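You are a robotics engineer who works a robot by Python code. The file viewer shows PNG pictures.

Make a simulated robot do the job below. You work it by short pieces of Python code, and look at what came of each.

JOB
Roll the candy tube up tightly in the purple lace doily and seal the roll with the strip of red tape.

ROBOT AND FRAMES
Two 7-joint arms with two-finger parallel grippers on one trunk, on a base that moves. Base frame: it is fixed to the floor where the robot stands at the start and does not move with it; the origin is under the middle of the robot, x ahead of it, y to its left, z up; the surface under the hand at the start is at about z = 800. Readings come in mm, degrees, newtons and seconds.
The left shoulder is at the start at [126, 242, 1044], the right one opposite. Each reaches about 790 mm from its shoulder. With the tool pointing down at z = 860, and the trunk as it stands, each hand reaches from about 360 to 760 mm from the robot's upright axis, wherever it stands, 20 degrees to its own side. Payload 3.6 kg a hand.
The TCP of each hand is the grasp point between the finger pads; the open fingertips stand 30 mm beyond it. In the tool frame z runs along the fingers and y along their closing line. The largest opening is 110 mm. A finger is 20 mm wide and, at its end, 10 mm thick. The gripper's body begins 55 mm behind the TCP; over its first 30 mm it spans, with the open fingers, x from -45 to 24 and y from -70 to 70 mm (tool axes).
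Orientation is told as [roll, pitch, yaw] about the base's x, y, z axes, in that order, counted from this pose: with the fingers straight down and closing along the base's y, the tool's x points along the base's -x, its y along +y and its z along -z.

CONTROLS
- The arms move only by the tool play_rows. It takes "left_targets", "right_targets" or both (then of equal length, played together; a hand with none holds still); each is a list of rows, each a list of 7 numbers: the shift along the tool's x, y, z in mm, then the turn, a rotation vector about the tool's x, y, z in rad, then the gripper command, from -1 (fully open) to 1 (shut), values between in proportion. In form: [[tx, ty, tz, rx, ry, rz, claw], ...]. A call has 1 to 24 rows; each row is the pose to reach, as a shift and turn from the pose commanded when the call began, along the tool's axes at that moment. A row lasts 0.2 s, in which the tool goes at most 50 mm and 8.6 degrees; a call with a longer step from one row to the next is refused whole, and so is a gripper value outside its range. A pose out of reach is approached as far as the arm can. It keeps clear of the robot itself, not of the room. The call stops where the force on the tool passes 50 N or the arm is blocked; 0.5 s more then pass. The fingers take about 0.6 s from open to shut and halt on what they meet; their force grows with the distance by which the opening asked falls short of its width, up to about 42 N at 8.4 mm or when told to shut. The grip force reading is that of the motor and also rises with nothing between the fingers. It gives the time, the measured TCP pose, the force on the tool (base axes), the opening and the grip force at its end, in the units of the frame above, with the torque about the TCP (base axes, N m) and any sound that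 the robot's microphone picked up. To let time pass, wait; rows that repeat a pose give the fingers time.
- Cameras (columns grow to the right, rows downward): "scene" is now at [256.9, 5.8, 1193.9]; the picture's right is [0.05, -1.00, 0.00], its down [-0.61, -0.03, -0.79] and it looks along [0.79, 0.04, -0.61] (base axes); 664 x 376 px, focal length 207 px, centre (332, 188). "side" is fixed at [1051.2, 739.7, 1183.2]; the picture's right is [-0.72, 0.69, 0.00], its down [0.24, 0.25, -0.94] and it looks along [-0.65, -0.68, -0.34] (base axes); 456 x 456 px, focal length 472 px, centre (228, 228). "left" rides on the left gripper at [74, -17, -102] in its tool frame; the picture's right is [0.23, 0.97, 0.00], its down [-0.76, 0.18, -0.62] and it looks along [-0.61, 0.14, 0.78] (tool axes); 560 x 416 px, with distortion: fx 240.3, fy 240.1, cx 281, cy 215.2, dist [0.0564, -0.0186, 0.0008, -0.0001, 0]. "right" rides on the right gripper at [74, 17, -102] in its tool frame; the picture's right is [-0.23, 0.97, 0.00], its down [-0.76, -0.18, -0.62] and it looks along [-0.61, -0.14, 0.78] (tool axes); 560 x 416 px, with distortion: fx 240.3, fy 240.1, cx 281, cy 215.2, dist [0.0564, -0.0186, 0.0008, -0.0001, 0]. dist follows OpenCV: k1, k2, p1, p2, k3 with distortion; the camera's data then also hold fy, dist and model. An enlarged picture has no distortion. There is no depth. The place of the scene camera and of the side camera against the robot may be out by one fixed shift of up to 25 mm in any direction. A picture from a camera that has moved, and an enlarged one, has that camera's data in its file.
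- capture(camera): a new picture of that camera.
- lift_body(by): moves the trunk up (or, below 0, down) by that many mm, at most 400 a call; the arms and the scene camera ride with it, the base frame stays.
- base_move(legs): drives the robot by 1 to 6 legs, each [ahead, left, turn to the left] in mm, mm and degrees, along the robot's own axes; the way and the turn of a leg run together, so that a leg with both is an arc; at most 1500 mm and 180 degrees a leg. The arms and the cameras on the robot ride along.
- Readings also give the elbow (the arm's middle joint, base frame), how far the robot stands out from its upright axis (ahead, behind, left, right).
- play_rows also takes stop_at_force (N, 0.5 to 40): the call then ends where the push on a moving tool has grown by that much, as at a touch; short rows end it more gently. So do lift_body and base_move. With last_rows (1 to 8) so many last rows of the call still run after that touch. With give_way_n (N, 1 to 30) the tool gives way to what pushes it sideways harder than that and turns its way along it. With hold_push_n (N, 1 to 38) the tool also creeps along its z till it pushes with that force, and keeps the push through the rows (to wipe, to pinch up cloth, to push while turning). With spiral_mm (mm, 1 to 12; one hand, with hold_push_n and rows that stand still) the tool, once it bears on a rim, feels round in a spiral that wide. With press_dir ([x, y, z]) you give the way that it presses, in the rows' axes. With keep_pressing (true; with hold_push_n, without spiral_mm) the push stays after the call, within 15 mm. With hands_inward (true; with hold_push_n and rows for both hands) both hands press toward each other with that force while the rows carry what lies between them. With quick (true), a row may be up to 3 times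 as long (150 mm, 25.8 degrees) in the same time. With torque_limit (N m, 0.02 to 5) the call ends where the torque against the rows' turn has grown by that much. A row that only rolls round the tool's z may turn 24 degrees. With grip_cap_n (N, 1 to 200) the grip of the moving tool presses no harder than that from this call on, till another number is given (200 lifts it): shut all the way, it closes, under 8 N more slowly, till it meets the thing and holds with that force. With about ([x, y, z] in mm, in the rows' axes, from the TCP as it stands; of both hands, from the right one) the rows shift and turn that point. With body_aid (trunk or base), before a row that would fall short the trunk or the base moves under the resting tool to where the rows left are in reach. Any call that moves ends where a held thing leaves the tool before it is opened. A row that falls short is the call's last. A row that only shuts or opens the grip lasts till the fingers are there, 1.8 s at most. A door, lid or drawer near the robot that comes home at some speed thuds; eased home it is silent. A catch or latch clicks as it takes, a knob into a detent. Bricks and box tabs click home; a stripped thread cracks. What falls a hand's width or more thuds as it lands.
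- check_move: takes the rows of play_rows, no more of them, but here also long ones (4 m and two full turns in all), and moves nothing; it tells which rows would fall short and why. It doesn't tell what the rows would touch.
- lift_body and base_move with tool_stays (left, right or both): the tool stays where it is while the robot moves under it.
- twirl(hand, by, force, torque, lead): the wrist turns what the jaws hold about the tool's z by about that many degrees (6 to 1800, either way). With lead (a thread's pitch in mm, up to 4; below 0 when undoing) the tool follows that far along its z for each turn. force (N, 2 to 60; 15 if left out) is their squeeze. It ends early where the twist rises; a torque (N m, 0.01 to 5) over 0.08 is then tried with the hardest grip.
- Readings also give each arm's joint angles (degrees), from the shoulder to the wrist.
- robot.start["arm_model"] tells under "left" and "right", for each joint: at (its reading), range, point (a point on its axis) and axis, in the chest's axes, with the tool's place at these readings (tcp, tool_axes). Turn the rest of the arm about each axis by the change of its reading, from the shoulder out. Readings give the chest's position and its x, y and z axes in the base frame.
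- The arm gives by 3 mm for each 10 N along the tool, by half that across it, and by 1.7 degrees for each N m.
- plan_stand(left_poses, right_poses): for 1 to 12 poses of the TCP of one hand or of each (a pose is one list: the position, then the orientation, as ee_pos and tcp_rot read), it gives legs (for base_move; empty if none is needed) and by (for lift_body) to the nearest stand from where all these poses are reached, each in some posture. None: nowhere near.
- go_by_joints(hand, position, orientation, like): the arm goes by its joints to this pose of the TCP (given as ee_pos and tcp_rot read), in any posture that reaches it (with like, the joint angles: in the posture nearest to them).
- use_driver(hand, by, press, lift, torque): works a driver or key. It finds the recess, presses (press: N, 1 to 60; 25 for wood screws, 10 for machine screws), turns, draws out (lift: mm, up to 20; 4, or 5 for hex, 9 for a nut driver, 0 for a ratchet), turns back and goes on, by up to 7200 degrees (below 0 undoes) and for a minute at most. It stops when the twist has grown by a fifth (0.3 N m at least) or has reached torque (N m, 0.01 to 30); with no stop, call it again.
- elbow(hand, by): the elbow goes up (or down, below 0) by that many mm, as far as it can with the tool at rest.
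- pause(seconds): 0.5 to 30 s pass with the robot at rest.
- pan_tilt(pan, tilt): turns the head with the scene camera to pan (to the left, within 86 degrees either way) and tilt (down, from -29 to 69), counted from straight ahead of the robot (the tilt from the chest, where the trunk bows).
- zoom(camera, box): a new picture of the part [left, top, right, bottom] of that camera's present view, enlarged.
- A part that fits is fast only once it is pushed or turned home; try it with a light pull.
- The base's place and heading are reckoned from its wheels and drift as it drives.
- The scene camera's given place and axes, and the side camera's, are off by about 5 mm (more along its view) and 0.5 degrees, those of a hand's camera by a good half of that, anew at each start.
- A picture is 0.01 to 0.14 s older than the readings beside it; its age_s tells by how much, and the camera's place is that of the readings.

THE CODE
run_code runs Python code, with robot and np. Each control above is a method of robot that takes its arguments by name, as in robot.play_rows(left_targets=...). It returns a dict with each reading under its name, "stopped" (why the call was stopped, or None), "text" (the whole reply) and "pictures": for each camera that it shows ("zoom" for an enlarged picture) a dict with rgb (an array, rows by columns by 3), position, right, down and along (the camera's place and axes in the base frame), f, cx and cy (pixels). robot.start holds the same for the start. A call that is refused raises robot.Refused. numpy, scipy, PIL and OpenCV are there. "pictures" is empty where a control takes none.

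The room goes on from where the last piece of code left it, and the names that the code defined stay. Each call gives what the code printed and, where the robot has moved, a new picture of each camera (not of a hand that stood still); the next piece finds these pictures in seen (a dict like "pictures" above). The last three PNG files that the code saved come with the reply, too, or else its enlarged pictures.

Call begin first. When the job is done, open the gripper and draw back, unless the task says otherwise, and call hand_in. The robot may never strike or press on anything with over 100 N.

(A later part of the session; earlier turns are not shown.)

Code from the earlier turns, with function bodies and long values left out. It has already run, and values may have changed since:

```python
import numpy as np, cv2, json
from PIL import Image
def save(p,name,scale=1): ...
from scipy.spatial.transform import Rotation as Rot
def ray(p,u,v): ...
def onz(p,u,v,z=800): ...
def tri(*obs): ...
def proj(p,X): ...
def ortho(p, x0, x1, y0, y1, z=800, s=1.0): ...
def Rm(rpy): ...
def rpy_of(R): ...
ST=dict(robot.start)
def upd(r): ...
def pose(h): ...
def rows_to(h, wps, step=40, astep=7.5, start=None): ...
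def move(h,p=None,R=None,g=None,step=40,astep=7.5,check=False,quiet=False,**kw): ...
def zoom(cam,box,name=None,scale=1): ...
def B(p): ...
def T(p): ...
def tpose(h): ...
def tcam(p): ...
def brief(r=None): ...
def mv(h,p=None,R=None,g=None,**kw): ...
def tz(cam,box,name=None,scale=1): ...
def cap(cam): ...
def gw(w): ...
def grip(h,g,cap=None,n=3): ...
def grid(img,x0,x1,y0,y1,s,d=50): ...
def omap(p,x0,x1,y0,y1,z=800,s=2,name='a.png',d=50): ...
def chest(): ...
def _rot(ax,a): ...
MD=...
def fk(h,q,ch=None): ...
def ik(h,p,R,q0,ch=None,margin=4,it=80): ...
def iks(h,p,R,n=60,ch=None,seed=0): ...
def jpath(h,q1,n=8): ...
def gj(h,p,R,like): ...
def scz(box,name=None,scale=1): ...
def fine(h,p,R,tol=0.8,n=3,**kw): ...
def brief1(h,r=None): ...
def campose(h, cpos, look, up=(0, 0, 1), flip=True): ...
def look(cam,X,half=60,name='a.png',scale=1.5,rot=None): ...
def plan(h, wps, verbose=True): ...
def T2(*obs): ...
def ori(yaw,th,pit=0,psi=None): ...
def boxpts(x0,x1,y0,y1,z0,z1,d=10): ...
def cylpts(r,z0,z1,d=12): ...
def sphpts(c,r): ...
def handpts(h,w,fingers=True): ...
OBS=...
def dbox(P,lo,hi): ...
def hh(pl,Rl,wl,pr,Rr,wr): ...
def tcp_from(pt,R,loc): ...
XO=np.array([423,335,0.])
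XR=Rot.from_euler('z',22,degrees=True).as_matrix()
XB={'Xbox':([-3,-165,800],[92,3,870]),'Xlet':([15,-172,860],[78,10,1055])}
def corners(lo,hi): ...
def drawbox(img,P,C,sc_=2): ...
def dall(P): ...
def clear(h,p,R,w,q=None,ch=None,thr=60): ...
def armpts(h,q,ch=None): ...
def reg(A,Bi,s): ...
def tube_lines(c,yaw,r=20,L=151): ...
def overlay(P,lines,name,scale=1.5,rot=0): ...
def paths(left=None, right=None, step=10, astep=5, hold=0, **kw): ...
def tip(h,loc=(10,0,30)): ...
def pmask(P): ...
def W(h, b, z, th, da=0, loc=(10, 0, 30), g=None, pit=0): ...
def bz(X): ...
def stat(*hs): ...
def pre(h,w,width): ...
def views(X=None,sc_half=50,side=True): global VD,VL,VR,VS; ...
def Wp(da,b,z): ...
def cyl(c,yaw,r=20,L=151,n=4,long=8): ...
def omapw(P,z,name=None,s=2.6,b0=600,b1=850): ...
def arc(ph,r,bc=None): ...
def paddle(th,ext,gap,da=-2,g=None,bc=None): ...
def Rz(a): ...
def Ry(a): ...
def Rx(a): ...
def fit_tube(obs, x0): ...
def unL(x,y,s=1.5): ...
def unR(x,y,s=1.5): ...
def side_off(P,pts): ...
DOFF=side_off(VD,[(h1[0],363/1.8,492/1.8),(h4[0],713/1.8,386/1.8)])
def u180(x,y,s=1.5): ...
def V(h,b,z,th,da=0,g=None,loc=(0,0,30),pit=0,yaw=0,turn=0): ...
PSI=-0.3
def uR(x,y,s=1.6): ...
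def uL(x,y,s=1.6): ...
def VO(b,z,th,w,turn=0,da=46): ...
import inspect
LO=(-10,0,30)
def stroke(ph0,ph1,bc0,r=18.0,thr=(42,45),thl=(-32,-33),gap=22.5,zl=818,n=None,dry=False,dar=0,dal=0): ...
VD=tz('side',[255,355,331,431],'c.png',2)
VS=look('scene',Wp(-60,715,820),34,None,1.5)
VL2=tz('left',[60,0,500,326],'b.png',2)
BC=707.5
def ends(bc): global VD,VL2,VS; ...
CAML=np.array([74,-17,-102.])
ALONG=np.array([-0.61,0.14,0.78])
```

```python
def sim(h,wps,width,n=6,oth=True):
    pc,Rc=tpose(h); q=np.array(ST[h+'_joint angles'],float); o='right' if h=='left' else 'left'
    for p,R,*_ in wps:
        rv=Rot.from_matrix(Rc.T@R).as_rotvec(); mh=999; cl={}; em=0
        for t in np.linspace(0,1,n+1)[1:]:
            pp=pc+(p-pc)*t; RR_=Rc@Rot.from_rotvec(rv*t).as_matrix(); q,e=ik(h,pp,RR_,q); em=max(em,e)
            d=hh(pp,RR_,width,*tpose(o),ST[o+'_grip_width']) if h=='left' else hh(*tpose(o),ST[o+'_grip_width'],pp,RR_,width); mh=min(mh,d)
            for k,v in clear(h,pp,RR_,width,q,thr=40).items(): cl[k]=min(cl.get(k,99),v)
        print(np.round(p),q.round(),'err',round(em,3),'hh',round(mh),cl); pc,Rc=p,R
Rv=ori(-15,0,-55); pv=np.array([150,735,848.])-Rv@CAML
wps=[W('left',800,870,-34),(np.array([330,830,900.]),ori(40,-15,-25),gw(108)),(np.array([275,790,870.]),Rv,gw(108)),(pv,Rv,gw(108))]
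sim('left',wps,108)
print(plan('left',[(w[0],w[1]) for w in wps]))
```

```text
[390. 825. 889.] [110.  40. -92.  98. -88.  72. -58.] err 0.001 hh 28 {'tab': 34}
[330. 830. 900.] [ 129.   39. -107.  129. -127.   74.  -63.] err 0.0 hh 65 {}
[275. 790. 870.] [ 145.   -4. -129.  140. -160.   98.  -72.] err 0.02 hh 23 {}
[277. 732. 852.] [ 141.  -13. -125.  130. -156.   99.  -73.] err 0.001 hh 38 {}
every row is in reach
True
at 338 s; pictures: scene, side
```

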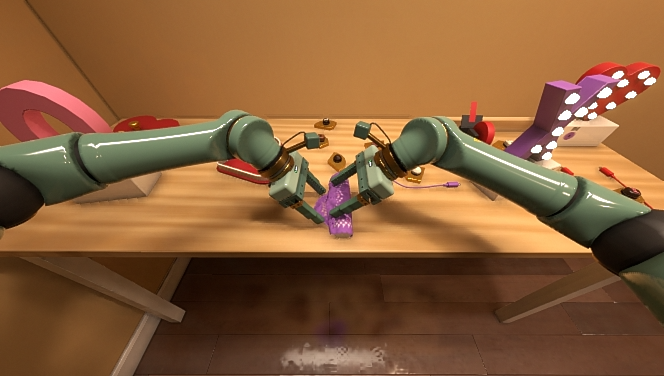

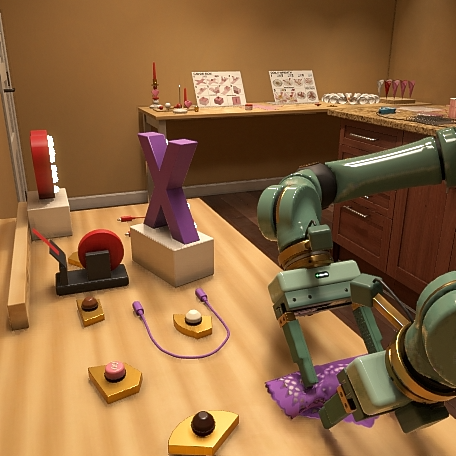

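```python
Rv=ori(-15,0,-48); pv=np.array([140,738,852.])-Rv@CAML
wps=[W('left',800,870,-34),(np.array([330,830,895.]),ori(40,-15,-20),gw(108)),(np.array([275,795,860.]),ori(-5,0,-38),gw(108)),(pv,Rv,gw(108))]
sim('left',wps,108)
r=paths(left=wps,step=14,astep=6,hold=1); stat()
VE=look('left',Wp(-70,715,820),75,'a.png',1.8)
```

```text
[390. 825. 889.] [110.  40. -92.  98. -88.  72. -58.] err 0.001 hh 28 {'tab': 34}
[330. 830. 895.] [ 127.   39. -105.  125. -120.   74.  -69.] err 0.0 hh 61 {}
[275. 795. 860.] [ 139.   11. -122.  137. -145.   87.  -78.] err 0.0 hh 19 {}
[267. 735. 840.] [ 138.   -9. -123.  131. -152.   95.  -76.] err 0.0 hh 44 {}
t 344.9 stop None
 left: +x corner=[-106.2  736.8  812.6] -x corner=[-93.3 731.5 827. ] th=-0.5 F=[ 0.2 -0.2  0.2] w=108.1 gf=0.1 q=[ 138   -9 -124  131 -152   94  -76] {}
 right: +x corner=[  1.  734.6 849.8] -x corner=[  1.1 721.  835. ] th=47.4 F=[-0.1  0.2  1.9] w=84.2 gf=0.3 q=[ 87  36 -71  98 -98  69 -56] {}
 hands apart 60
at 345 s; pictures: scene, left, side, a.png
```

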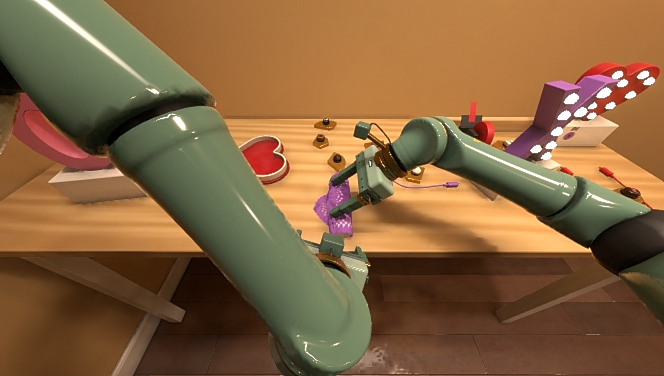

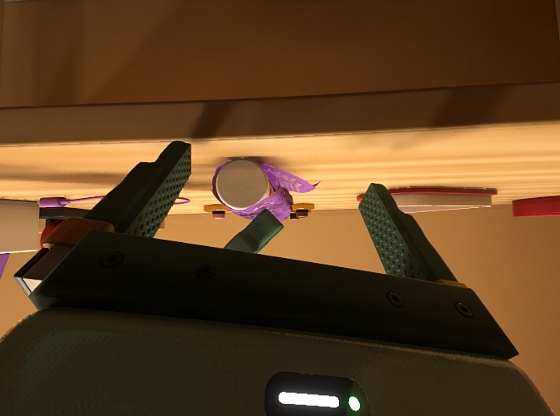

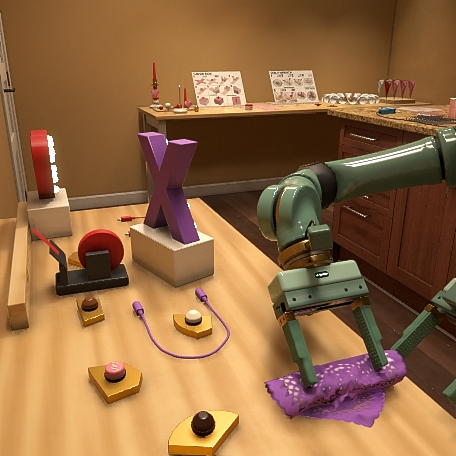

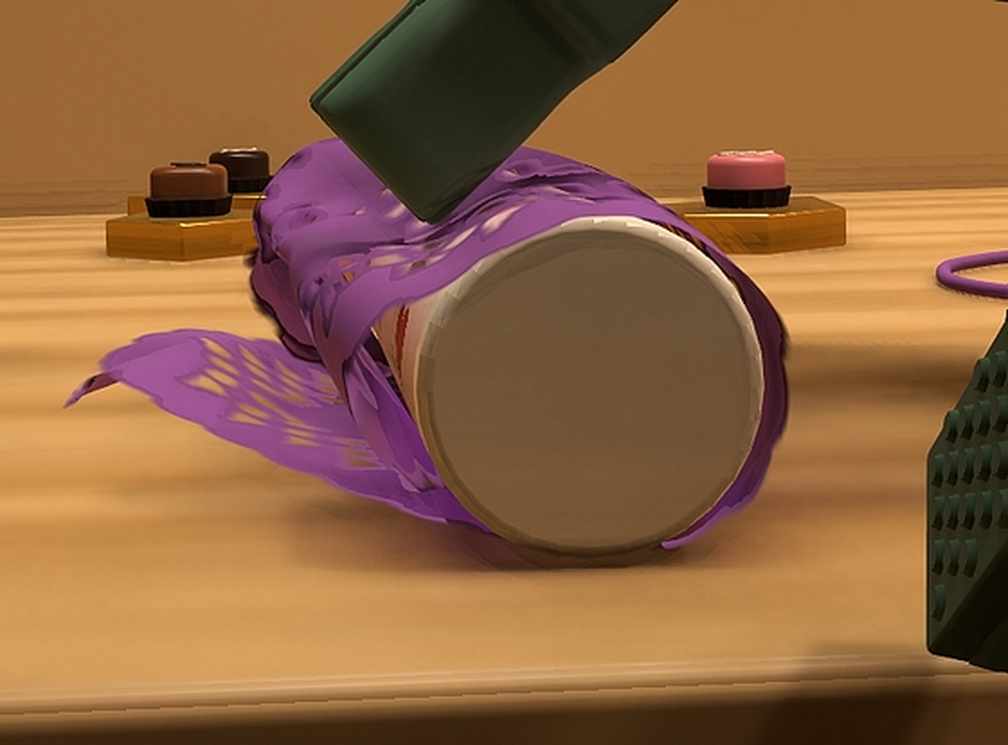

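```python
VE0=look('left',Wp(-40,728,817),42,'a.png',1.8)
PV0=(pv,Rv)
Rv2=ori(-35,0,-48,psi=-14); pv2=np.array([150,815,850.])-Rv2@CAML
wps=[(pv2,Rv2,None)]
sim('left',wps,108)
r=paths(left=wps,step=14,astep=6,hold=1); stat()
VE=look('left',Wp(-20,725,815),70,'b.png',1.8)
```

```text
[262. 758. 834.] [ 158.  -19. -139.  139. -160.   65.  -65.] err 0.012 hh 53 {}
t 346.4 stop None
 left: +x corner=[-109.7  760.5  809.2] -x corner=[-101.8  746.8  821.4] th=-15.2 F=[ 0.1 -0.5  0.7] w=108.1 gf=0.0 q=[ 145   -7 -133  140 -164   81  -88] {}
 right: +x corner=[  1.1 735.  849.7] -x corner=[  1.1 721.5 834.9] th=47.4 F=[-1.3  1.   3.1] w=84.2 gf=0.4 q=[ 87  36 -71  98 -98  69 -56] {}
 hands apart 54
at 346 s; pictures: scene, left, side, a.png, b.png
```

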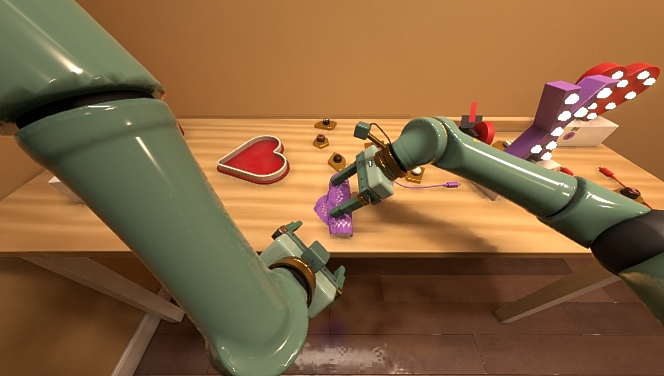

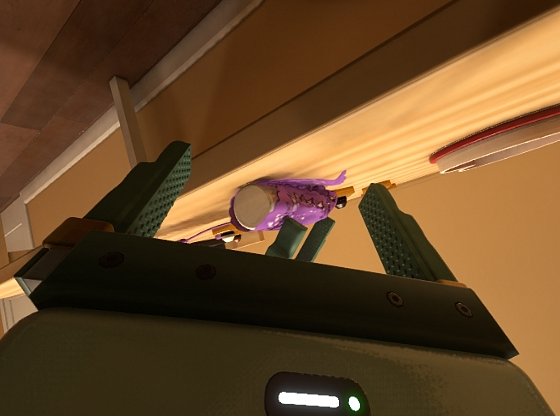

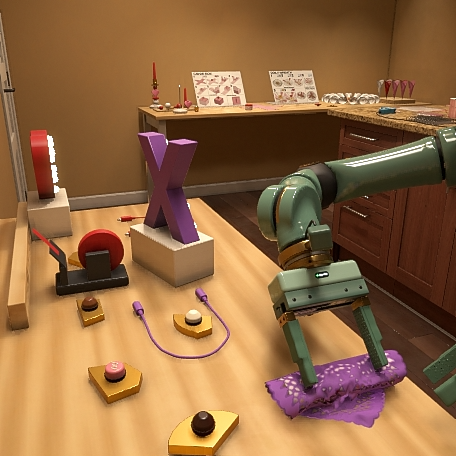

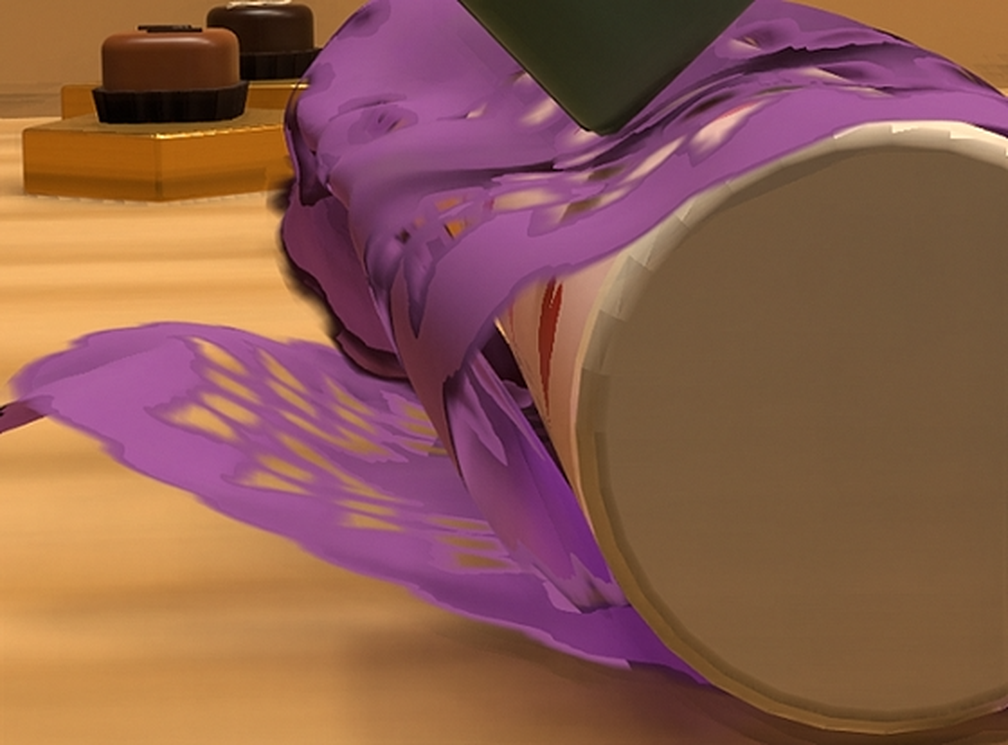

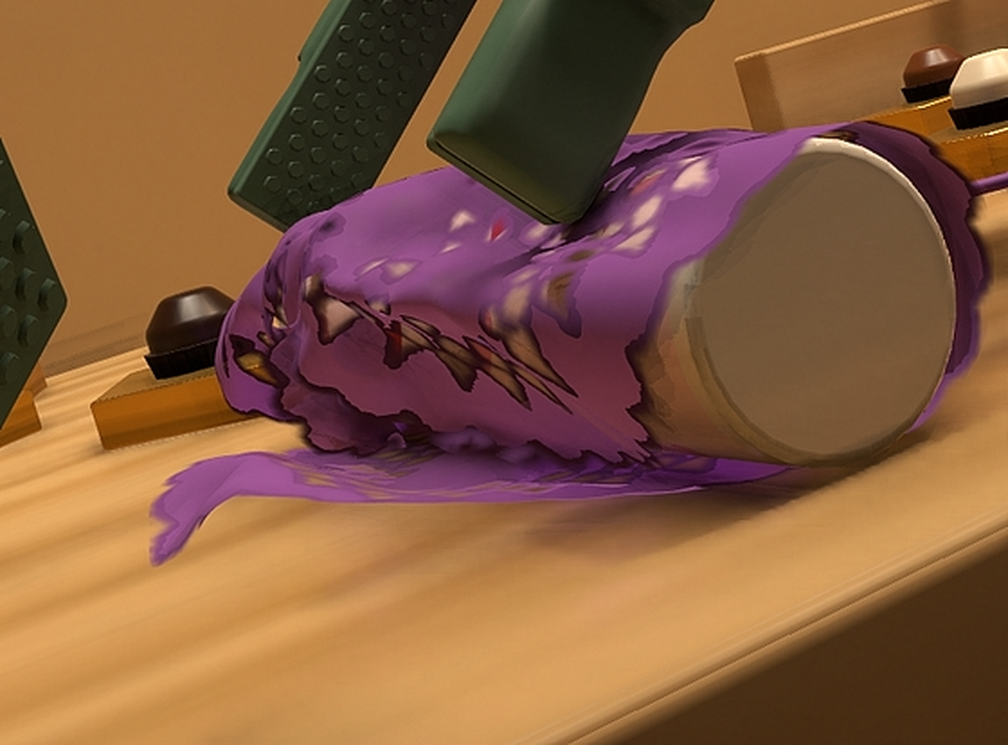

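```python
pa=scz([440,85,510,155],'a.png',1.3)
pb=tz('side',[15,215,135,335],'b.png',2)
print(pa['rgb'].shape,pb['rgb'].shape,DOFF)
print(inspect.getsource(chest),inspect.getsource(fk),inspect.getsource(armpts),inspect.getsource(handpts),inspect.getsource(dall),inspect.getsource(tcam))
print(OBS,XB)
print(MD['right']['rng'],MD['left']['rng'])
print({k:v for k,v in ST.items() if k not in('text','pictures')})
```

```text
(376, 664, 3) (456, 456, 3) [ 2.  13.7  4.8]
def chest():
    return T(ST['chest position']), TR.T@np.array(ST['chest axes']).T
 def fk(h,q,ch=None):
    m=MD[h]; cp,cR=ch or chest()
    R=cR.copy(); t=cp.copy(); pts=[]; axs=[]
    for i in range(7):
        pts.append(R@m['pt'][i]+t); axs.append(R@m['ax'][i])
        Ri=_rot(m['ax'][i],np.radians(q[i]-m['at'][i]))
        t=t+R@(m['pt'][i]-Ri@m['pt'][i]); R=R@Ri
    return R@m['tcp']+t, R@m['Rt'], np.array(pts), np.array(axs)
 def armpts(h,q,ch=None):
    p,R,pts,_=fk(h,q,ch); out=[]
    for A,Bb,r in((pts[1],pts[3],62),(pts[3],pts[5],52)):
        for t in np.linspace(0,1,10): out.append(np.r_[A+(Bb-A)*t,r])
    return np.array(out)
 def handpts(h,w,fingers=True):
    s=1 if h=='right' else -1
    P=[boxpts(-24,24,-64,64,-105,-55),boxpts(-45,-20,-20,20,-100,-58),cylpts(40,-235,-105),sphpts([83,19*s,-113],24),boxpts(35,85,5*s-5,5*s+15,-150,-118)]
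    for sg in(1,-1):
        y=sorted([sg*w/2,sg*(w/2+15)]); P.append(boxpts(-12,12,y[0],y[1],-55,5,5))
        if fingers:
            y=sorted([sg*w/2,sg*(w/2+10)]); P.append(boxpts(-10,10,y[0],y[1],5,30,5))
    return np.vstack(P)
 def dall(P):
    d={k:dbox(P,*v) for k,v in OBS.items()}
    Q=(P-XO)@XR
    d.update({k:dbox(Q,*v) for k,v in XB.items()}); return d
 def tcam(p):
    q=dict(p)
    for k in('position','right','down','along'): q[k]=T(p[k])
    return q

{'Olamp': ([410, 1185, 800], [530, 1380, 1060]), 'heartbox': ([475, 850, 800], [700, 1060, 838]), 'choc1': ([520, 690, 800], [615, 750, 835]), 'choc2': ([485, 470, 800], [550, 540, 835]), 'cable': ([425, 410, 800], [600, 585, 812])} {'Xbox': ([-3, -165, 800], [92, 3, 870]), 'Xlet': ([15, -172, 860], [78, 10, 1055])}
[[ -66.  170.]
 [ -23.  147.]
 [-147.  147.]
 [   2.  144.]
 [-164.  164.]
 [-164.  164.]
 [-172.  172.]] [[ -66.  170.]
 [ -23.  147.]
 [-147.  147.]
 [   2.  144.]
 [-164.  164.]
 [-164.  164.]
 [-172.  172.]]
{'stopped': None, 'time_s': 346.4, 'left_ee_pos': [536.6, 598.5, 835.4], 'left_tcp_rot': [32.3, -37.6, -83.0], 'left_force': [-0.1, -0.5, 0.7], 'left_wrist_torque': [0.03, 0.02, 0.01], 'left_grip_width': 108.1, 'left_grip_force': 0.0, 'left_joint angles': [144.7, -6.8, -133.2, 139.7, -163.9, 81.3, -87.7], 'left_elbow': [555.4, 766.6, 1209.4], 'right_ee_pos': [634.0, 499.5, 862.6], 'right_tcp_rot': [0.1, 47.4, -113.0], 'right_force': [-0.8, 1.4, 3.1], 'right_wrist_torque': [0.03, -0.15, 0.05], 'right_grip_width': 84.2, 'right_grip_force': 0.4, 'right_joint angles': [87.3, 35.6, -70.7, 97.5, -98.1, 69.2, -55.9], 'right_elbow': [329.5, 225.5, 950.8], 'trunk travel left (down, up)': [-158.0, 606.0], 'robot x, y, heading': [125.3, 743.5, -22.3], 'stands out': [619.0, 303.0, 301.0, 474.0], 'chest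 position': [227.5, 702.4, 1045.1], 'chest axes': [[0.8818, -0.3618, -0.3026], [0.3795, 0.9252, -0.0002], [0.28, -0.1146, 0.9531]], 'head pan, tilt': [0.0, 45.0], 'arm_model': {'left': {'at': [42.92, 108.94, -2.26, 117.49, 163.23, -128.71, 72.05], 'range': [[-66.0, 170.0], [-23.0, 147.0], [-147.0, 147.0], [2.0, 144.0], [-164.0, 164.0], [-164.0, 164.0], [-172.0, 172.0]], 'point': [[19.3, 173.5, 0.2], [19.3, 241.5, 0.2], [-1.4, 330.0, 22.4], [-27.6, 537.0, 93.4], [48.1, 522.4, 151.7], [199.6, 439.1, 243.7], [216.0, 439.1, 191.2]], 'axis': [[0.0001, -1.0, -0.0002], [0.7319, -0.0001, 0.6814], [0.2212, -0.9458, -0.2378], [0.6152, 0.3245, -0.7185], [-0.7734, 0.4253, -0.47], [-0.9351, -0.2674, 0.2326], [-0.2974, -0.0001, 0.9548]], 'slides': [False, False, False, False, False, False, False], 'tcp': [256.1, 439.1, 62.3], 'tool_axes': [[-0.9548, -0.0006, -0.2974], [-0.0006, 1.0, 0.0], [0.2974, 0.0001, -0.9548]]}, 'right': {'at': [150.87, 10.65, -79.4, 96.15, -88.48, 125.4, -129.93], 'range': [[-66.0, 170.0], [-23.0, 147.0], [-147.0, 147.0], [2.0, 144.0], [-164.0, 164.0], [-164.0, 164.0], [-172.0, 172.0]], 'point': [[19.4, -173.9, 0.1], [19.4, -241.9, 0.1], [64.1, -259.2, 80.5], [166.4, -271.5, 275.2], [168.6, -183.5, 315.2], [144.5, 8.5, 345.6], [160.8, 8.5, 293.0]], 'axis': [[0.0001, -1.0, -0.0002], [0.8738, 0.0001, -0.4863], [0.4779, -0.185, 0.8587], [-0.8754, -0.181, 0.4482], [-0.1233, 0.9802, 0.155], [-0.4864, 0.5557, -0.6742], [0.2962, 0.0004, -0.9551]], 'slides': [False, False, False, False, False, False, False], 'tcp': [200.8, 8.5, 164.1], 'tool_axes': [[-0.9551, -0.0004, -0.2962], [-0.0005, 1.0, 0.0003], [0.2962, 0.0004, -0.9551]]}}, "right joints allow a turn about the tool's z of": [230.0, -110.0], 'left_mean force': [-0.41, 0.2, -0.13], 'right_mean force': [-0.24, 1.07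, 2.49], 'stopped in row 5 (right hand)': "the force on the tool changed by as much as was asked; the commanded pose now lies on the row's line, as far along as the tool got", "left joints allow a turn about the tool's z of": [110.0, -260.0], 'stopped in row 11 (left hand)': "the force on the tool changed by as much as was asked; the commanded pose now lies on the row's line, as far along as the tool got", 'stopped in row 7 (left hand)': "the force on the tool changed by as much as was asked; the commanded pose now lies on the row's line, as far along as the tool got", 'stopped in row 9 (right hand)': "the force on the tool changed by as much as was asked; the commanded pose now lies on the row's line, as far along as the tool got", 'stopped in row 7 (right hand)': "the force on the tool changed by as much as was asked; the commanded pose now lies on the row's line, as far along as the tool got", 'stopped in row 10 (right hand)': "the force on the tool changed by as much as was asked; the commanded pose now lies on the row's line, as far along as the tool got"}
at 346 s; pictures: a.png, b.png
```

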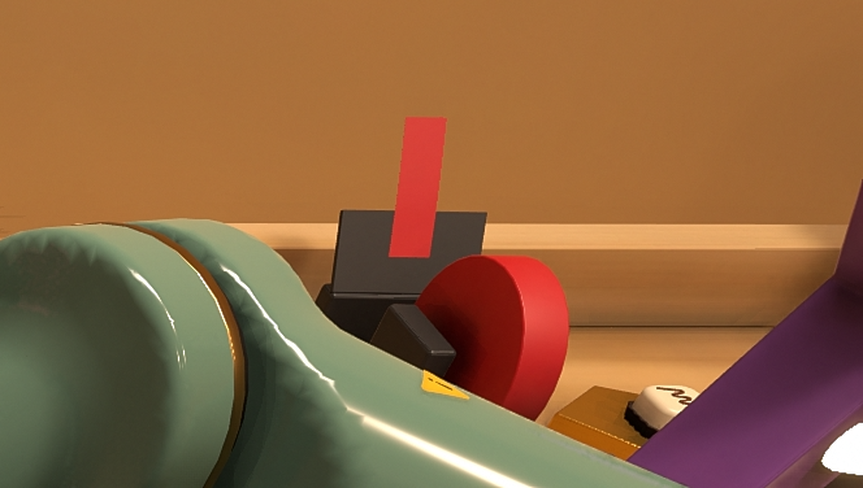

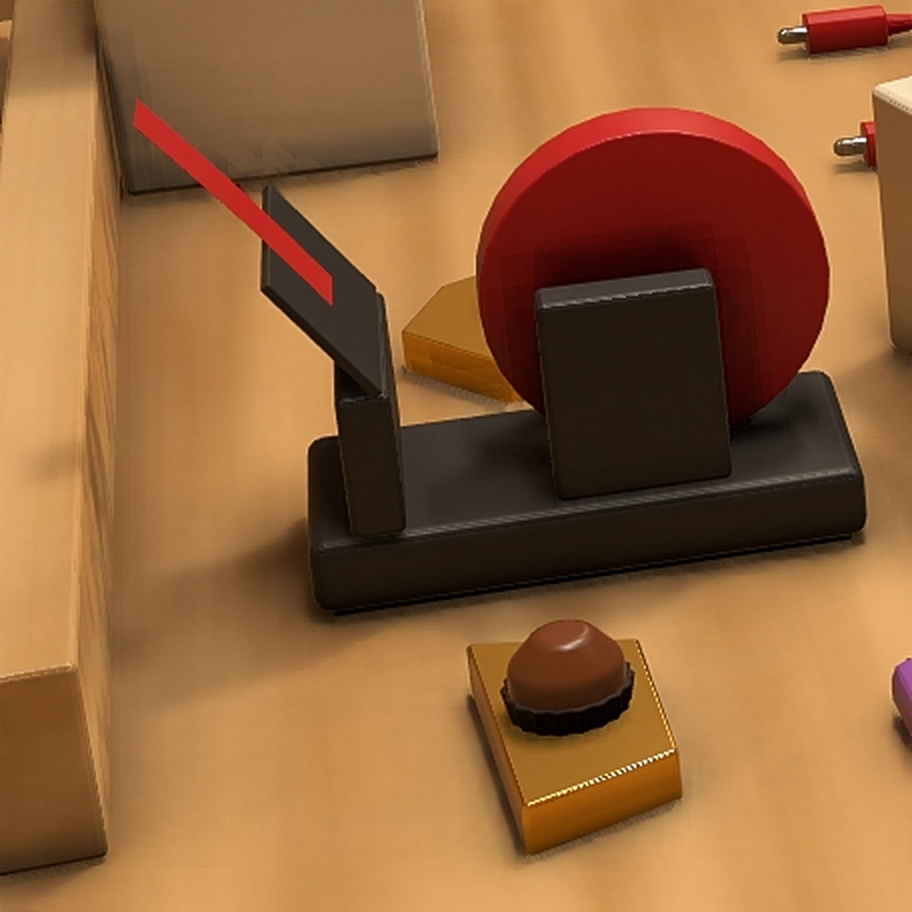

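```python
pb['position']=pb['position']+DOFF
def S(u,v): return (pa,u/1.3,v/1.3)
def D(u,v): return (pb,u/2,v/2)
for n,s,d in [('tipL',(405,117),(134,127)),('tipR',(446,117),(137,99)),('rootL',(389,257),(333,304)),('rootR',(430,257),(332,277)),('plateL',(341,210),(263,288)),('plateR',(487,212),(268,185))]:
    print(n,*tri(S(*s),D(*d)))
print(XO,XR)
CH0=chest(); BP0=T([125.3,743.5,0]); H0=-22.3+22.8
print(CH0,BP0)
def chest_at(a,b,hd,dz=0):
    Rz_=Rz(hd-H0); return (Rz_@(CH0[0]-BP0)+np.array([a,b,dz]),Rz_@CH0[1])
for h in('left','right'):
    print(h,fk(h,ST[h+'_joint angles'])[2].round())
```

```text
tipL [720.8 308.3 916.1] [0.7, 0.7]
tipR [720.1 290.9 916.5] [0.8, 0.8]
rootL [685.3 309.4 869.1] [0.9, 0.9]
rootR [684.9 291.8 869.1] [0.6, 0.6]
plateL [699.  331.3 884. ] [0.7, 0.7]
plateR [696.  269.  884.8] [0.7, 0.7]
[423. 335.   0.] [[ 0.9 -0.4  0. ]
 [ 0.4  0.9  0. ]
 [ 0.   0.   1. ]]
(array([ -62.5,  735.7, 1045.1]), array([[ 1. , -0. ,  0.3],
       [ 0. ,  1. ,  0. ],
       [-0.3, -0. ,  1. ]])) [-172.6  734.     0. ]
left [[ -46.  909. 1039.]
 [ -46.  977. 1039.]
 [  28.  967. 1095.]
 [ 212.  921. 1209.]
 [ 199.  868. 1129.]
 [ 125.  794.  964.]
 [ 165.  784.  927.]]
right [[ -42.  562. 1039.]
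 [ -42.  494. 1039.]
 [  30.  440. 1013.]
 [ 216.  337.  955.]
 [ 288.  401.  962.]
 [ 390.  566.  992.]
 [ 390.  606.  955.]]
at 346 s; pictures: none, as the robot has not moved
```

```python
TIP=np.array([720.5,299.6,916.]); TD=np.array([-.6,0.013,-.8]); TD/=np.linalg.norm(TD)
OBS['disp']=([560,268,800],[700,333,886]); OBS['rail']=([745,-200,800],[790,470,855])
def tgrasp(gam,beta,sg=1,depth=10,tip_=None):
    t=Ry(-gam)@TD if (Ry(-10)@TD)[0]>TD[0] else Ry(gam)@TD
    wv=np.array([0,1.,0]); wv=wv-t*(wv@t); wv/=np.linalg.norm(wv); n=np.cross(t,wv); n*=np.sign(n@[-.8,0,.6])
    z=np.cos(np.radians(beta))*t-np.sin(np.radians(beta))*wv; y=sg*n; x=np.cross(y,z); R=np.stack([x,y,z],1)
    P=(TIP if tip_ is None else tip_)+TD*depth
    return P-30*z,R
import time
t0=time.time()
pin=W('left',716,841,-40,0,LO)
qL0=np.array([103,31,-93,95,-92,62,-50.])
res=[]
for a,b,hd in [(-20,500,0),(-20,500,20),(0,560,20),(-60,480,20),(0,450,0),(0,600,10),(20,560,30),(-20,420,20)]:
  for dz in (0,):
    ch=chest_at(a,b,hd,dz); qL,e=ik('left',pin[0],pin[1],qL0,ch)
    out=[]
    for gam in(0,20,37,55):
      for beta in(0,30,60,90):
        for sg in(1,-1):
            p,R=tgrasp(gam,beta,sg); best=None
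            for mg,q,el in iks('right',p,R,4,ch):
                c=clear('right',p,R,20,q,ch,thr=999); m=min(c['Xlet'],c['Xbox'])
                if best is None or m>best[0]: best=(m,int(mg))
            if best and best[0]>0: out.append((gam,beta,sg,best))
    print((a,b,hd,dz),'left',qL.round(),round(e,3),out,round(time.time()-t0))
```

```text
(-20, 500, 0, 0) left [104.  82. -91. 131. -82.  68. -70.] 0.0 [(55, 0, 1, (16, 31))] 5
(-20, 500, 20, 0) left [104.  45. -91. 113. -83.  71. -71.] 0.0 [(0, 90, -1, (41, 4)), (20, 60, 1, (16, 13)), (20, 60, -1, (15, 14)), (20, 90, 1, (6, 19)), (20, 90, -1, (32, 11)), (37, 0, 1, (42, 10)), (37, 0, -1, (56, 4)), (37, 30, 1, (59, 4)), (37, 30, -1, (29, 5)), (37, 60, 1, (53, 6)), (37, 60, -1, (43, 8)), (37, 90, 1, (3, 20)), (37, 90, -1, (36, 10)), (55, 0, 1, (31, 20)), (55, 0, -1, (50, 5)), (55, 30, 1, (66, 4)), (55, 30, -1, (36, 4)), (55, 60, -1, (57, 6)), (55, 90, -1, (36, 10))] 9
(0, 560, 20, 0) left [104.  39. -91. 119. -88.  65. -55.] 0.0 [(0, 60, 1, (49, 15)), (0, 60, -1, (49, 4)), (0, 90, -1, (90, 4)), (20, 0, 1, (4, 4)), (20, 30, 1, (47, 17)), (20, 30, -1, (44, 4)), (20, 60, 1, (70, 9)), (20, 60, -1, (69, 4)), (20, 90, -1, (88, 7)), (37, 0, 1, (42, 18)), (37, 0, -1, (57, 4)), (37, 30, 1, (82, 4)), (37, 30, -1, (77, 4)), (37, 60, 1, (88, 6)), (37, 60, -1, (80, 9)), (37, 90, -1, (81, 10)), (55, 0, -1, (51, 10)), (55, 30, 1, (82, 6)), (55, 30, -1, (64, 5)), (55, 60, 1, (105, 4)), (55, 60, -1, (93, 6)), (55, 90, 1, (94, 5)), (55, 90, -1, (87, 8))] 13
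(-60, 480, 20, 0) left [105.  42. -91. 102. -80.  76. -80.] 0.0 [(37, 0, 1, (21, 4)), (37, 0, -1, (21, 4)), (37, 30, 1, (20, 9)), (55, 0, 1, (28, 13)), (55, 0, -1, (41, 4)), (55, 30, 1, (47, 4)), (55, 30, -1, (6, 4)), (55, 60, 1, (45, 6)), (55, 60, -1, (38, 9))] 17
(0, 450, 0, 0) left [104.  92. -92. 130. -80.  75. -82.] 0.0 [(37, 0, 1, (3, 23)), (55, 0, 1, (18, 33))] 22
(0, 600, 10, 0) left [105.  49. -92. 130. -94.  59. -41.] 0.0 [(0, 90, -1, (78, 7)), (20, 60, 1, (1, 4)), (20, 60, -1, (44, 13)), (20, 90, 1, (13, 23)), (20, 90, -1, (68, 10)), (37, 0, 1, (38, 4)), (37, 0, -1, (38, 4)), (37, 30, 1, (2, 4)), (37, 30, -1, (18, 14)), (37, 60, 1, (89, 4)), (37, 60, -1, (70, 8)), (37, 90, 1, (29, 20)), (37, 90, -1, (71, 9)), (55, 0, -1, (45, 4)), (55, 30, 1, (75, 4)), (55, 30, -1, (28, 4)), (55, 60, -1, (78, 5)), (55, 90, 1, (84, 5)), (55, 90, -1, (79, 7))] 26
(20, 560, 30, 0) left [104.  26. -91. 113. -87.  66. -59.] 0.0 [(0, 30, 1, (39, 32)), (0, 60, 1, (56, 18)), (0, 60, -1, (91, 15)), (0, 90, 1, (27, 31)), (0, 90, -1, (110, 7)), (20, 0, 1, (37, 36)), (20, 0, -1, (7, 25)), (20, 30, 1, (79, 20)), (20, 30, -1, (10, 13)), (20, 60, 1, (85, 5)), (20, 60, -1, (93, 15)), (20, 90, 1, (104, 9)), (20, 90, -1, (107, 10)), (37, 0, -1, (54, 4)), (37, 30, 1, (84, 4)), (37, 30, -1, (58, 10)), (37, 60, 1, (94, 4)), (37, 60, -1, (101, 11)), (37, 90, 1, (106, 7)), (37, 90, -1, (103, 12)), (55, 0, -1, (54, 14)), (55, 30, 1, (90, 4)), (55, 30, -1, (53, 13)), (55, 60, 1, (101, 4)), (55, 60, -1, (113, 5)), (55, 90, 1, (108, 6)), (55, 90, -1, (111, 6))] 29
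(-20, 420, 20, 0) left [105.  54. -91. 107. -79.  80. -88.] 0.0 [(37, 0, 1, (61, 4)), (37, 0, -1, (39, 4)), (37, 30, 1, (33, 4)), (55, 0, 1, (35, 10)), (55, 0, -1, (45, 4))] 34
at 346 s; pictures: none, as the robot has not moved
```

```python
VE=look('left',Wp(0,765,810),45,'a.png',1.8)
VD=tz('side',[310,370,395,455],'c.png',2); VD['position']=VD['position']+DOFF
VR=look('right',Wp(0,760,810),70,'b.png',1.6,rot=0)
```

```text
at 346 s; pictures: a.png, c.png, b.png
```

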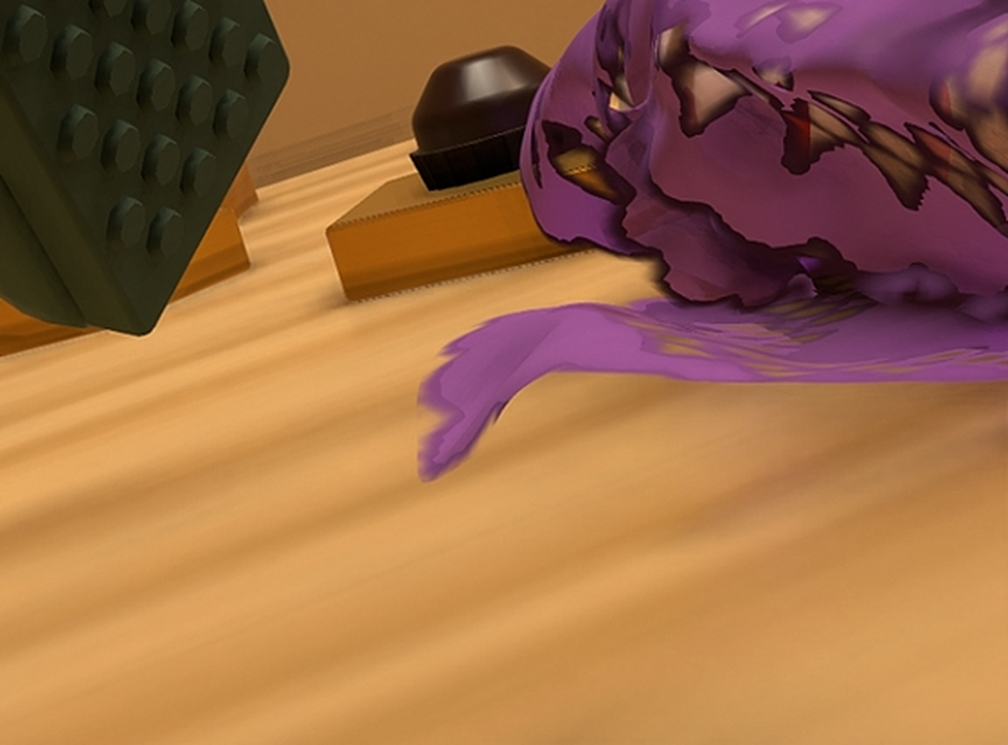

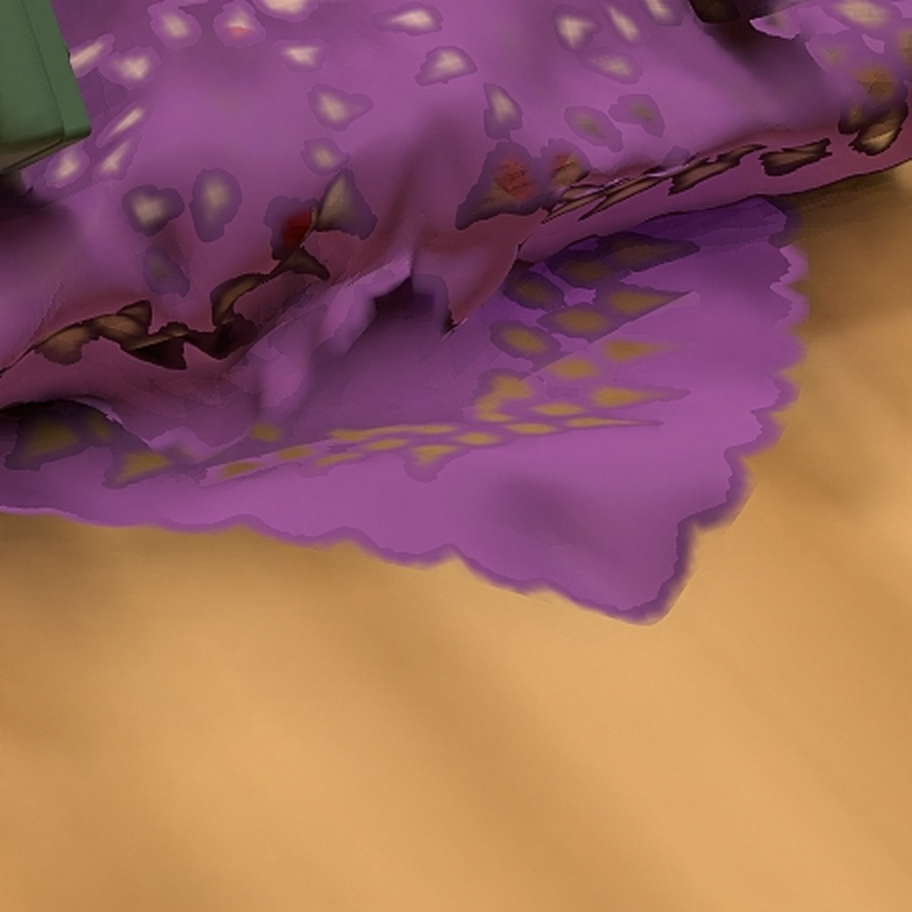

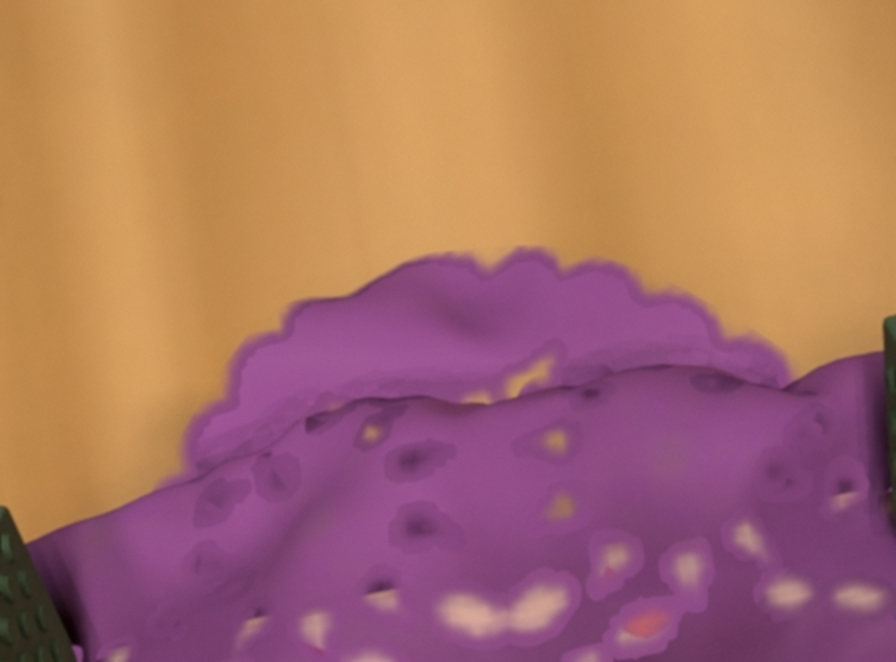

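```python
E=lambda x,y,P=None,s=1.8:(VE if P is None else P,)+u180(x,y,s)
D=lambda x,y,s=2:(VD,x/s,y/s)
Rr=lambda x,y,s=1.6:(VR,x/s,y/s)
X,e=tri(E(428,480),D(650,622)); print('tip',bz(X),e)
X,e=tri(E(428,480),D(650,622),Rr(430,256)); print('tip3',bz(X),e)
# near edge: for points of the side view, find the height at which they fall on the edge in the end view
lines=[]
for pt in[(745,500),(780,410),(803,330),(803,265),(450,552),(350,535),(240,520),(100,520)]:
    l=np.array([onz(VD,pt[0]/2,pt[1]/2,z) for z in(800,805,810,815,820)]); uv=proj(VE,l); uv=np.c_[(559-uv[:,0])*1.8,(415-uv[:,1])*1.8]
    print(pt,[tuple(u) for u in uv.round().astype(int).tolist()],bz(l[2]))
```

```text
tip [ -1.7 774.3 803.5] [0.4, 0.4]
tip3 [ -1.6 773.9 803.2] [0.5, 0.6, 0.7]
(745, 500) [(661, 497), (579, 454), (498, 411), (417, 369), (338, 327)] [-16.5 769.5 810. ]
(780, 410) [(824, 470), (736, 426), (650, 383), (564, 340), (480, 298)] [-28.5 759.8 810. ]
(803, 330) [(982, 440), (890, 396), (799, 353), (708, 309), (619, 267)] [-38.9 750.5 810. ]
(803, 265) [(1119, 408), (1023, 364), (929, 321), (835, 278), (742, 236)] [-45.7 741.8 810. ]
(450, 552) [(598, 432), (527, 396), (457, 359), (387, 323), (317, 287)] [ 16.5 764.9 810. ]
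(350, 535) [(630, 401), (561, 367), (493, 332), (425, 298), (357, 263)] [ 24.8 759.2 810. ]
(240, 520) [(657, 371), (591, 338), (525, 306), (459, 273), (393, 240)] [ 34.2 753.3 810. ]
(100, 520) [(663, 343), (600, 312), (537, 281), (475, 250), (412, 220)] [ 47.7 748.1 810. ]
at 346 s; pictures: none, as the robot has not moved
```

```python
r=paths(left=[(PV0[0],PV0[1],None)],step=14,astep=6,hold=1)
def endv(name='a.png',bc=None,half=55,scale=1.6):
    return look('left',Wp(-40,(BC if bc is None else bc)+15,822),half,name,scale)
V0=endv(None)
p,R=tpose('right')
r=paths(right=[(p+[0,0,-0.4],R,gw(94))],hold=4); stat()
V1=endv(None)
im=np.hstack([np.asarray(v['rgb']).astype(np.uint8)[::-1,::-1] for v in(V0,V1)]); Image.fromarray(im).save('a.png')
VD=tz('side',[255,325,415,455],'c.png',2)
VR=look('right',Wp(0,720,830),140,'b.png',1.6,rot=0)
```

```text
t 349.4 stop None
 left: +x corner=[-107.9  734.4  812.8] -x corner=[-95.  729.2 827.2] th=0.2 F=[ 0.4 -0.3  0.7] w=108.1 gf=0.1 q=[ 139  -10 -124  130 -152   95  -75] {}
 right: +x corner=[  0.4 734.4 848.9] -x corner=[  0.4 720.8 834.2] th=47.0 F=[-0.8  1.5  0.8] w=94.2 gf=0.0 q=[ 88  36 -71  98 -98  69 -56] {}
 hands apart 56
at 349 s; pictures: scene, right, left, side, a.png, c.png, b.png
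```

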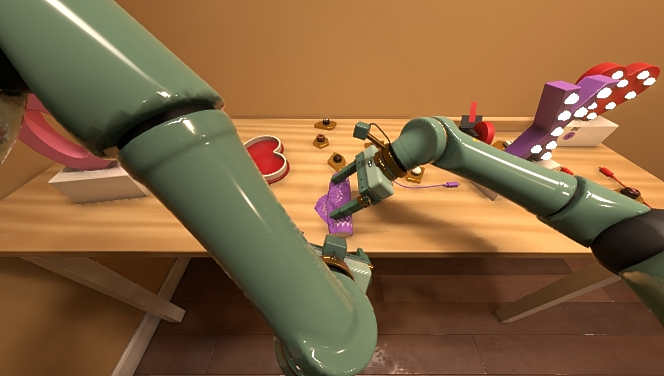

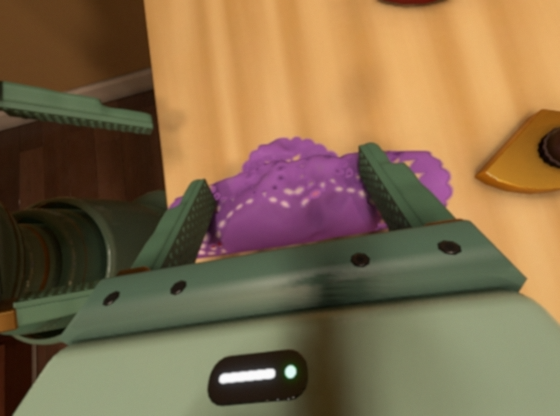

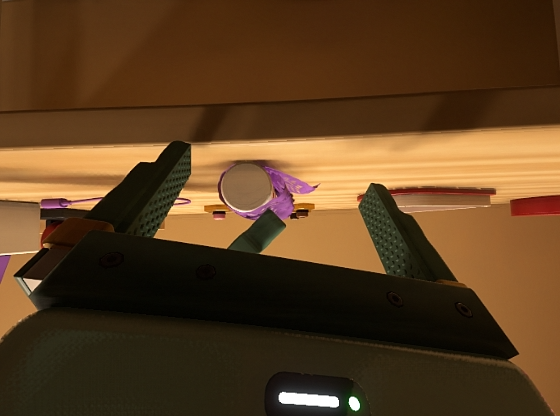

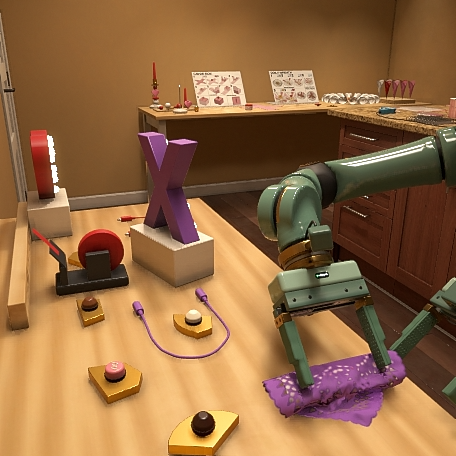

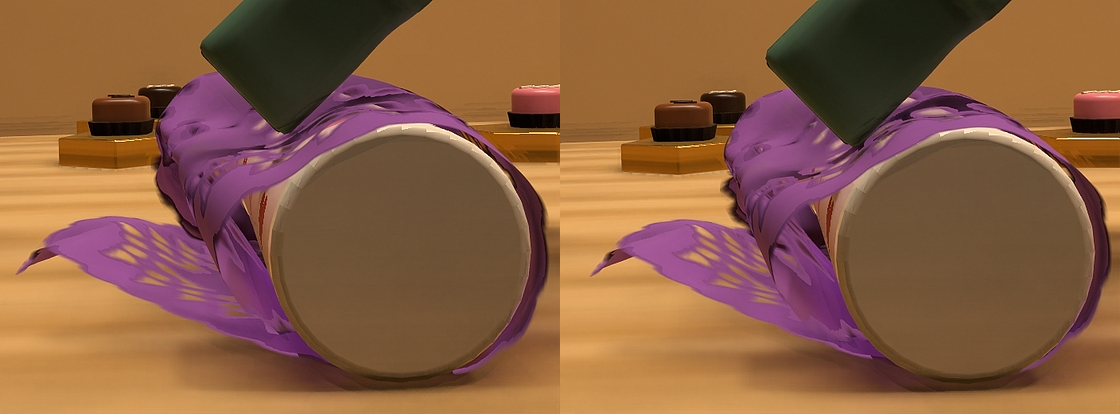

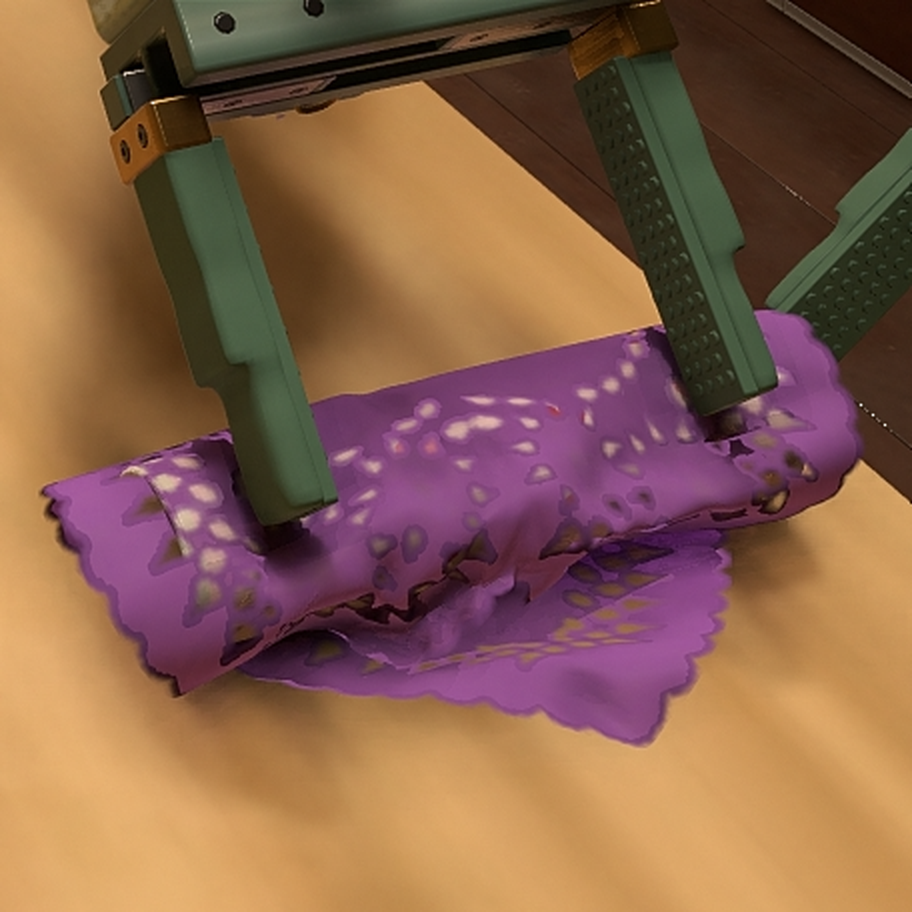

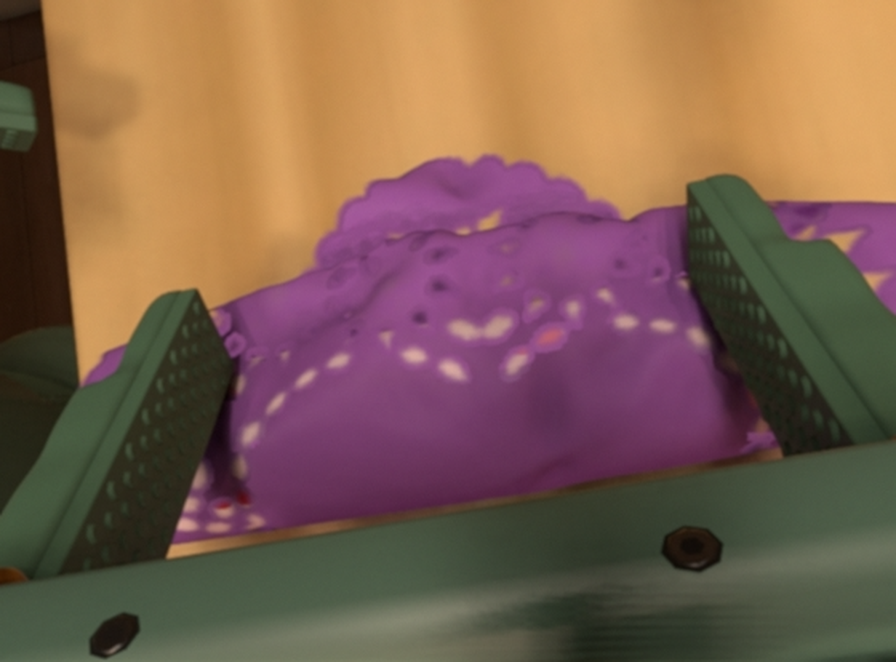

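```python
def rstroke(h,ph0,ph1,bc0,r0,r1,th0,th1,loc=LO,da=0,rr=21.5):
    n=max(1,int(np.ceil(abs(ph1-ph0)/5))); w=[]
    for k in range(1,n+1):
        t=k/n; ph=ph0+(ph1-ph0)*t; bc=bc0+rr*np.radians(ph-ph0); b,z=arc(ph,r0+(r1-r0)*t,bc)
        w.append(W(h,b,z,th0+(th1-th0)*t,da,loc))
    return w,bc
w,bc=rstroke('right',222,208,707.3,18.9,18.5,47,52)
r=paths(right=w,step=5,hold=3); stat(); BC=bc; print(bc)
V1=endv(None); overlay(V1,cyl(Wp(0,BC,820.8),PSI,20,151,2),'a.png',1.7,180)
VD=tz('side',[255,325,415,455],'c.png',2)
```

```text
t 350.7 stop None
 left: +x corner=[-107.8  734.4  812.7] -x corner=[-94.9 729.2 827.1] th=0.2 F=[-0.   0.6 -0.1] w=108.1 gf=0.1 q=[ 139  -10 -124  130 -152   95  -75] {}
 right: +x corner=[ -0.2 721.9 853.1] -x corner=[ -0.4 709.7 837.3] th=52.2 F=[0.7 1.  2.5] w=94.2 gf=0.3 q=[ 84  38 -68  98 -94  67 -59] {}
 hands apart 56
702.046558951497
at 351 s; pictures: scene, right, side, a.png, c.png
```

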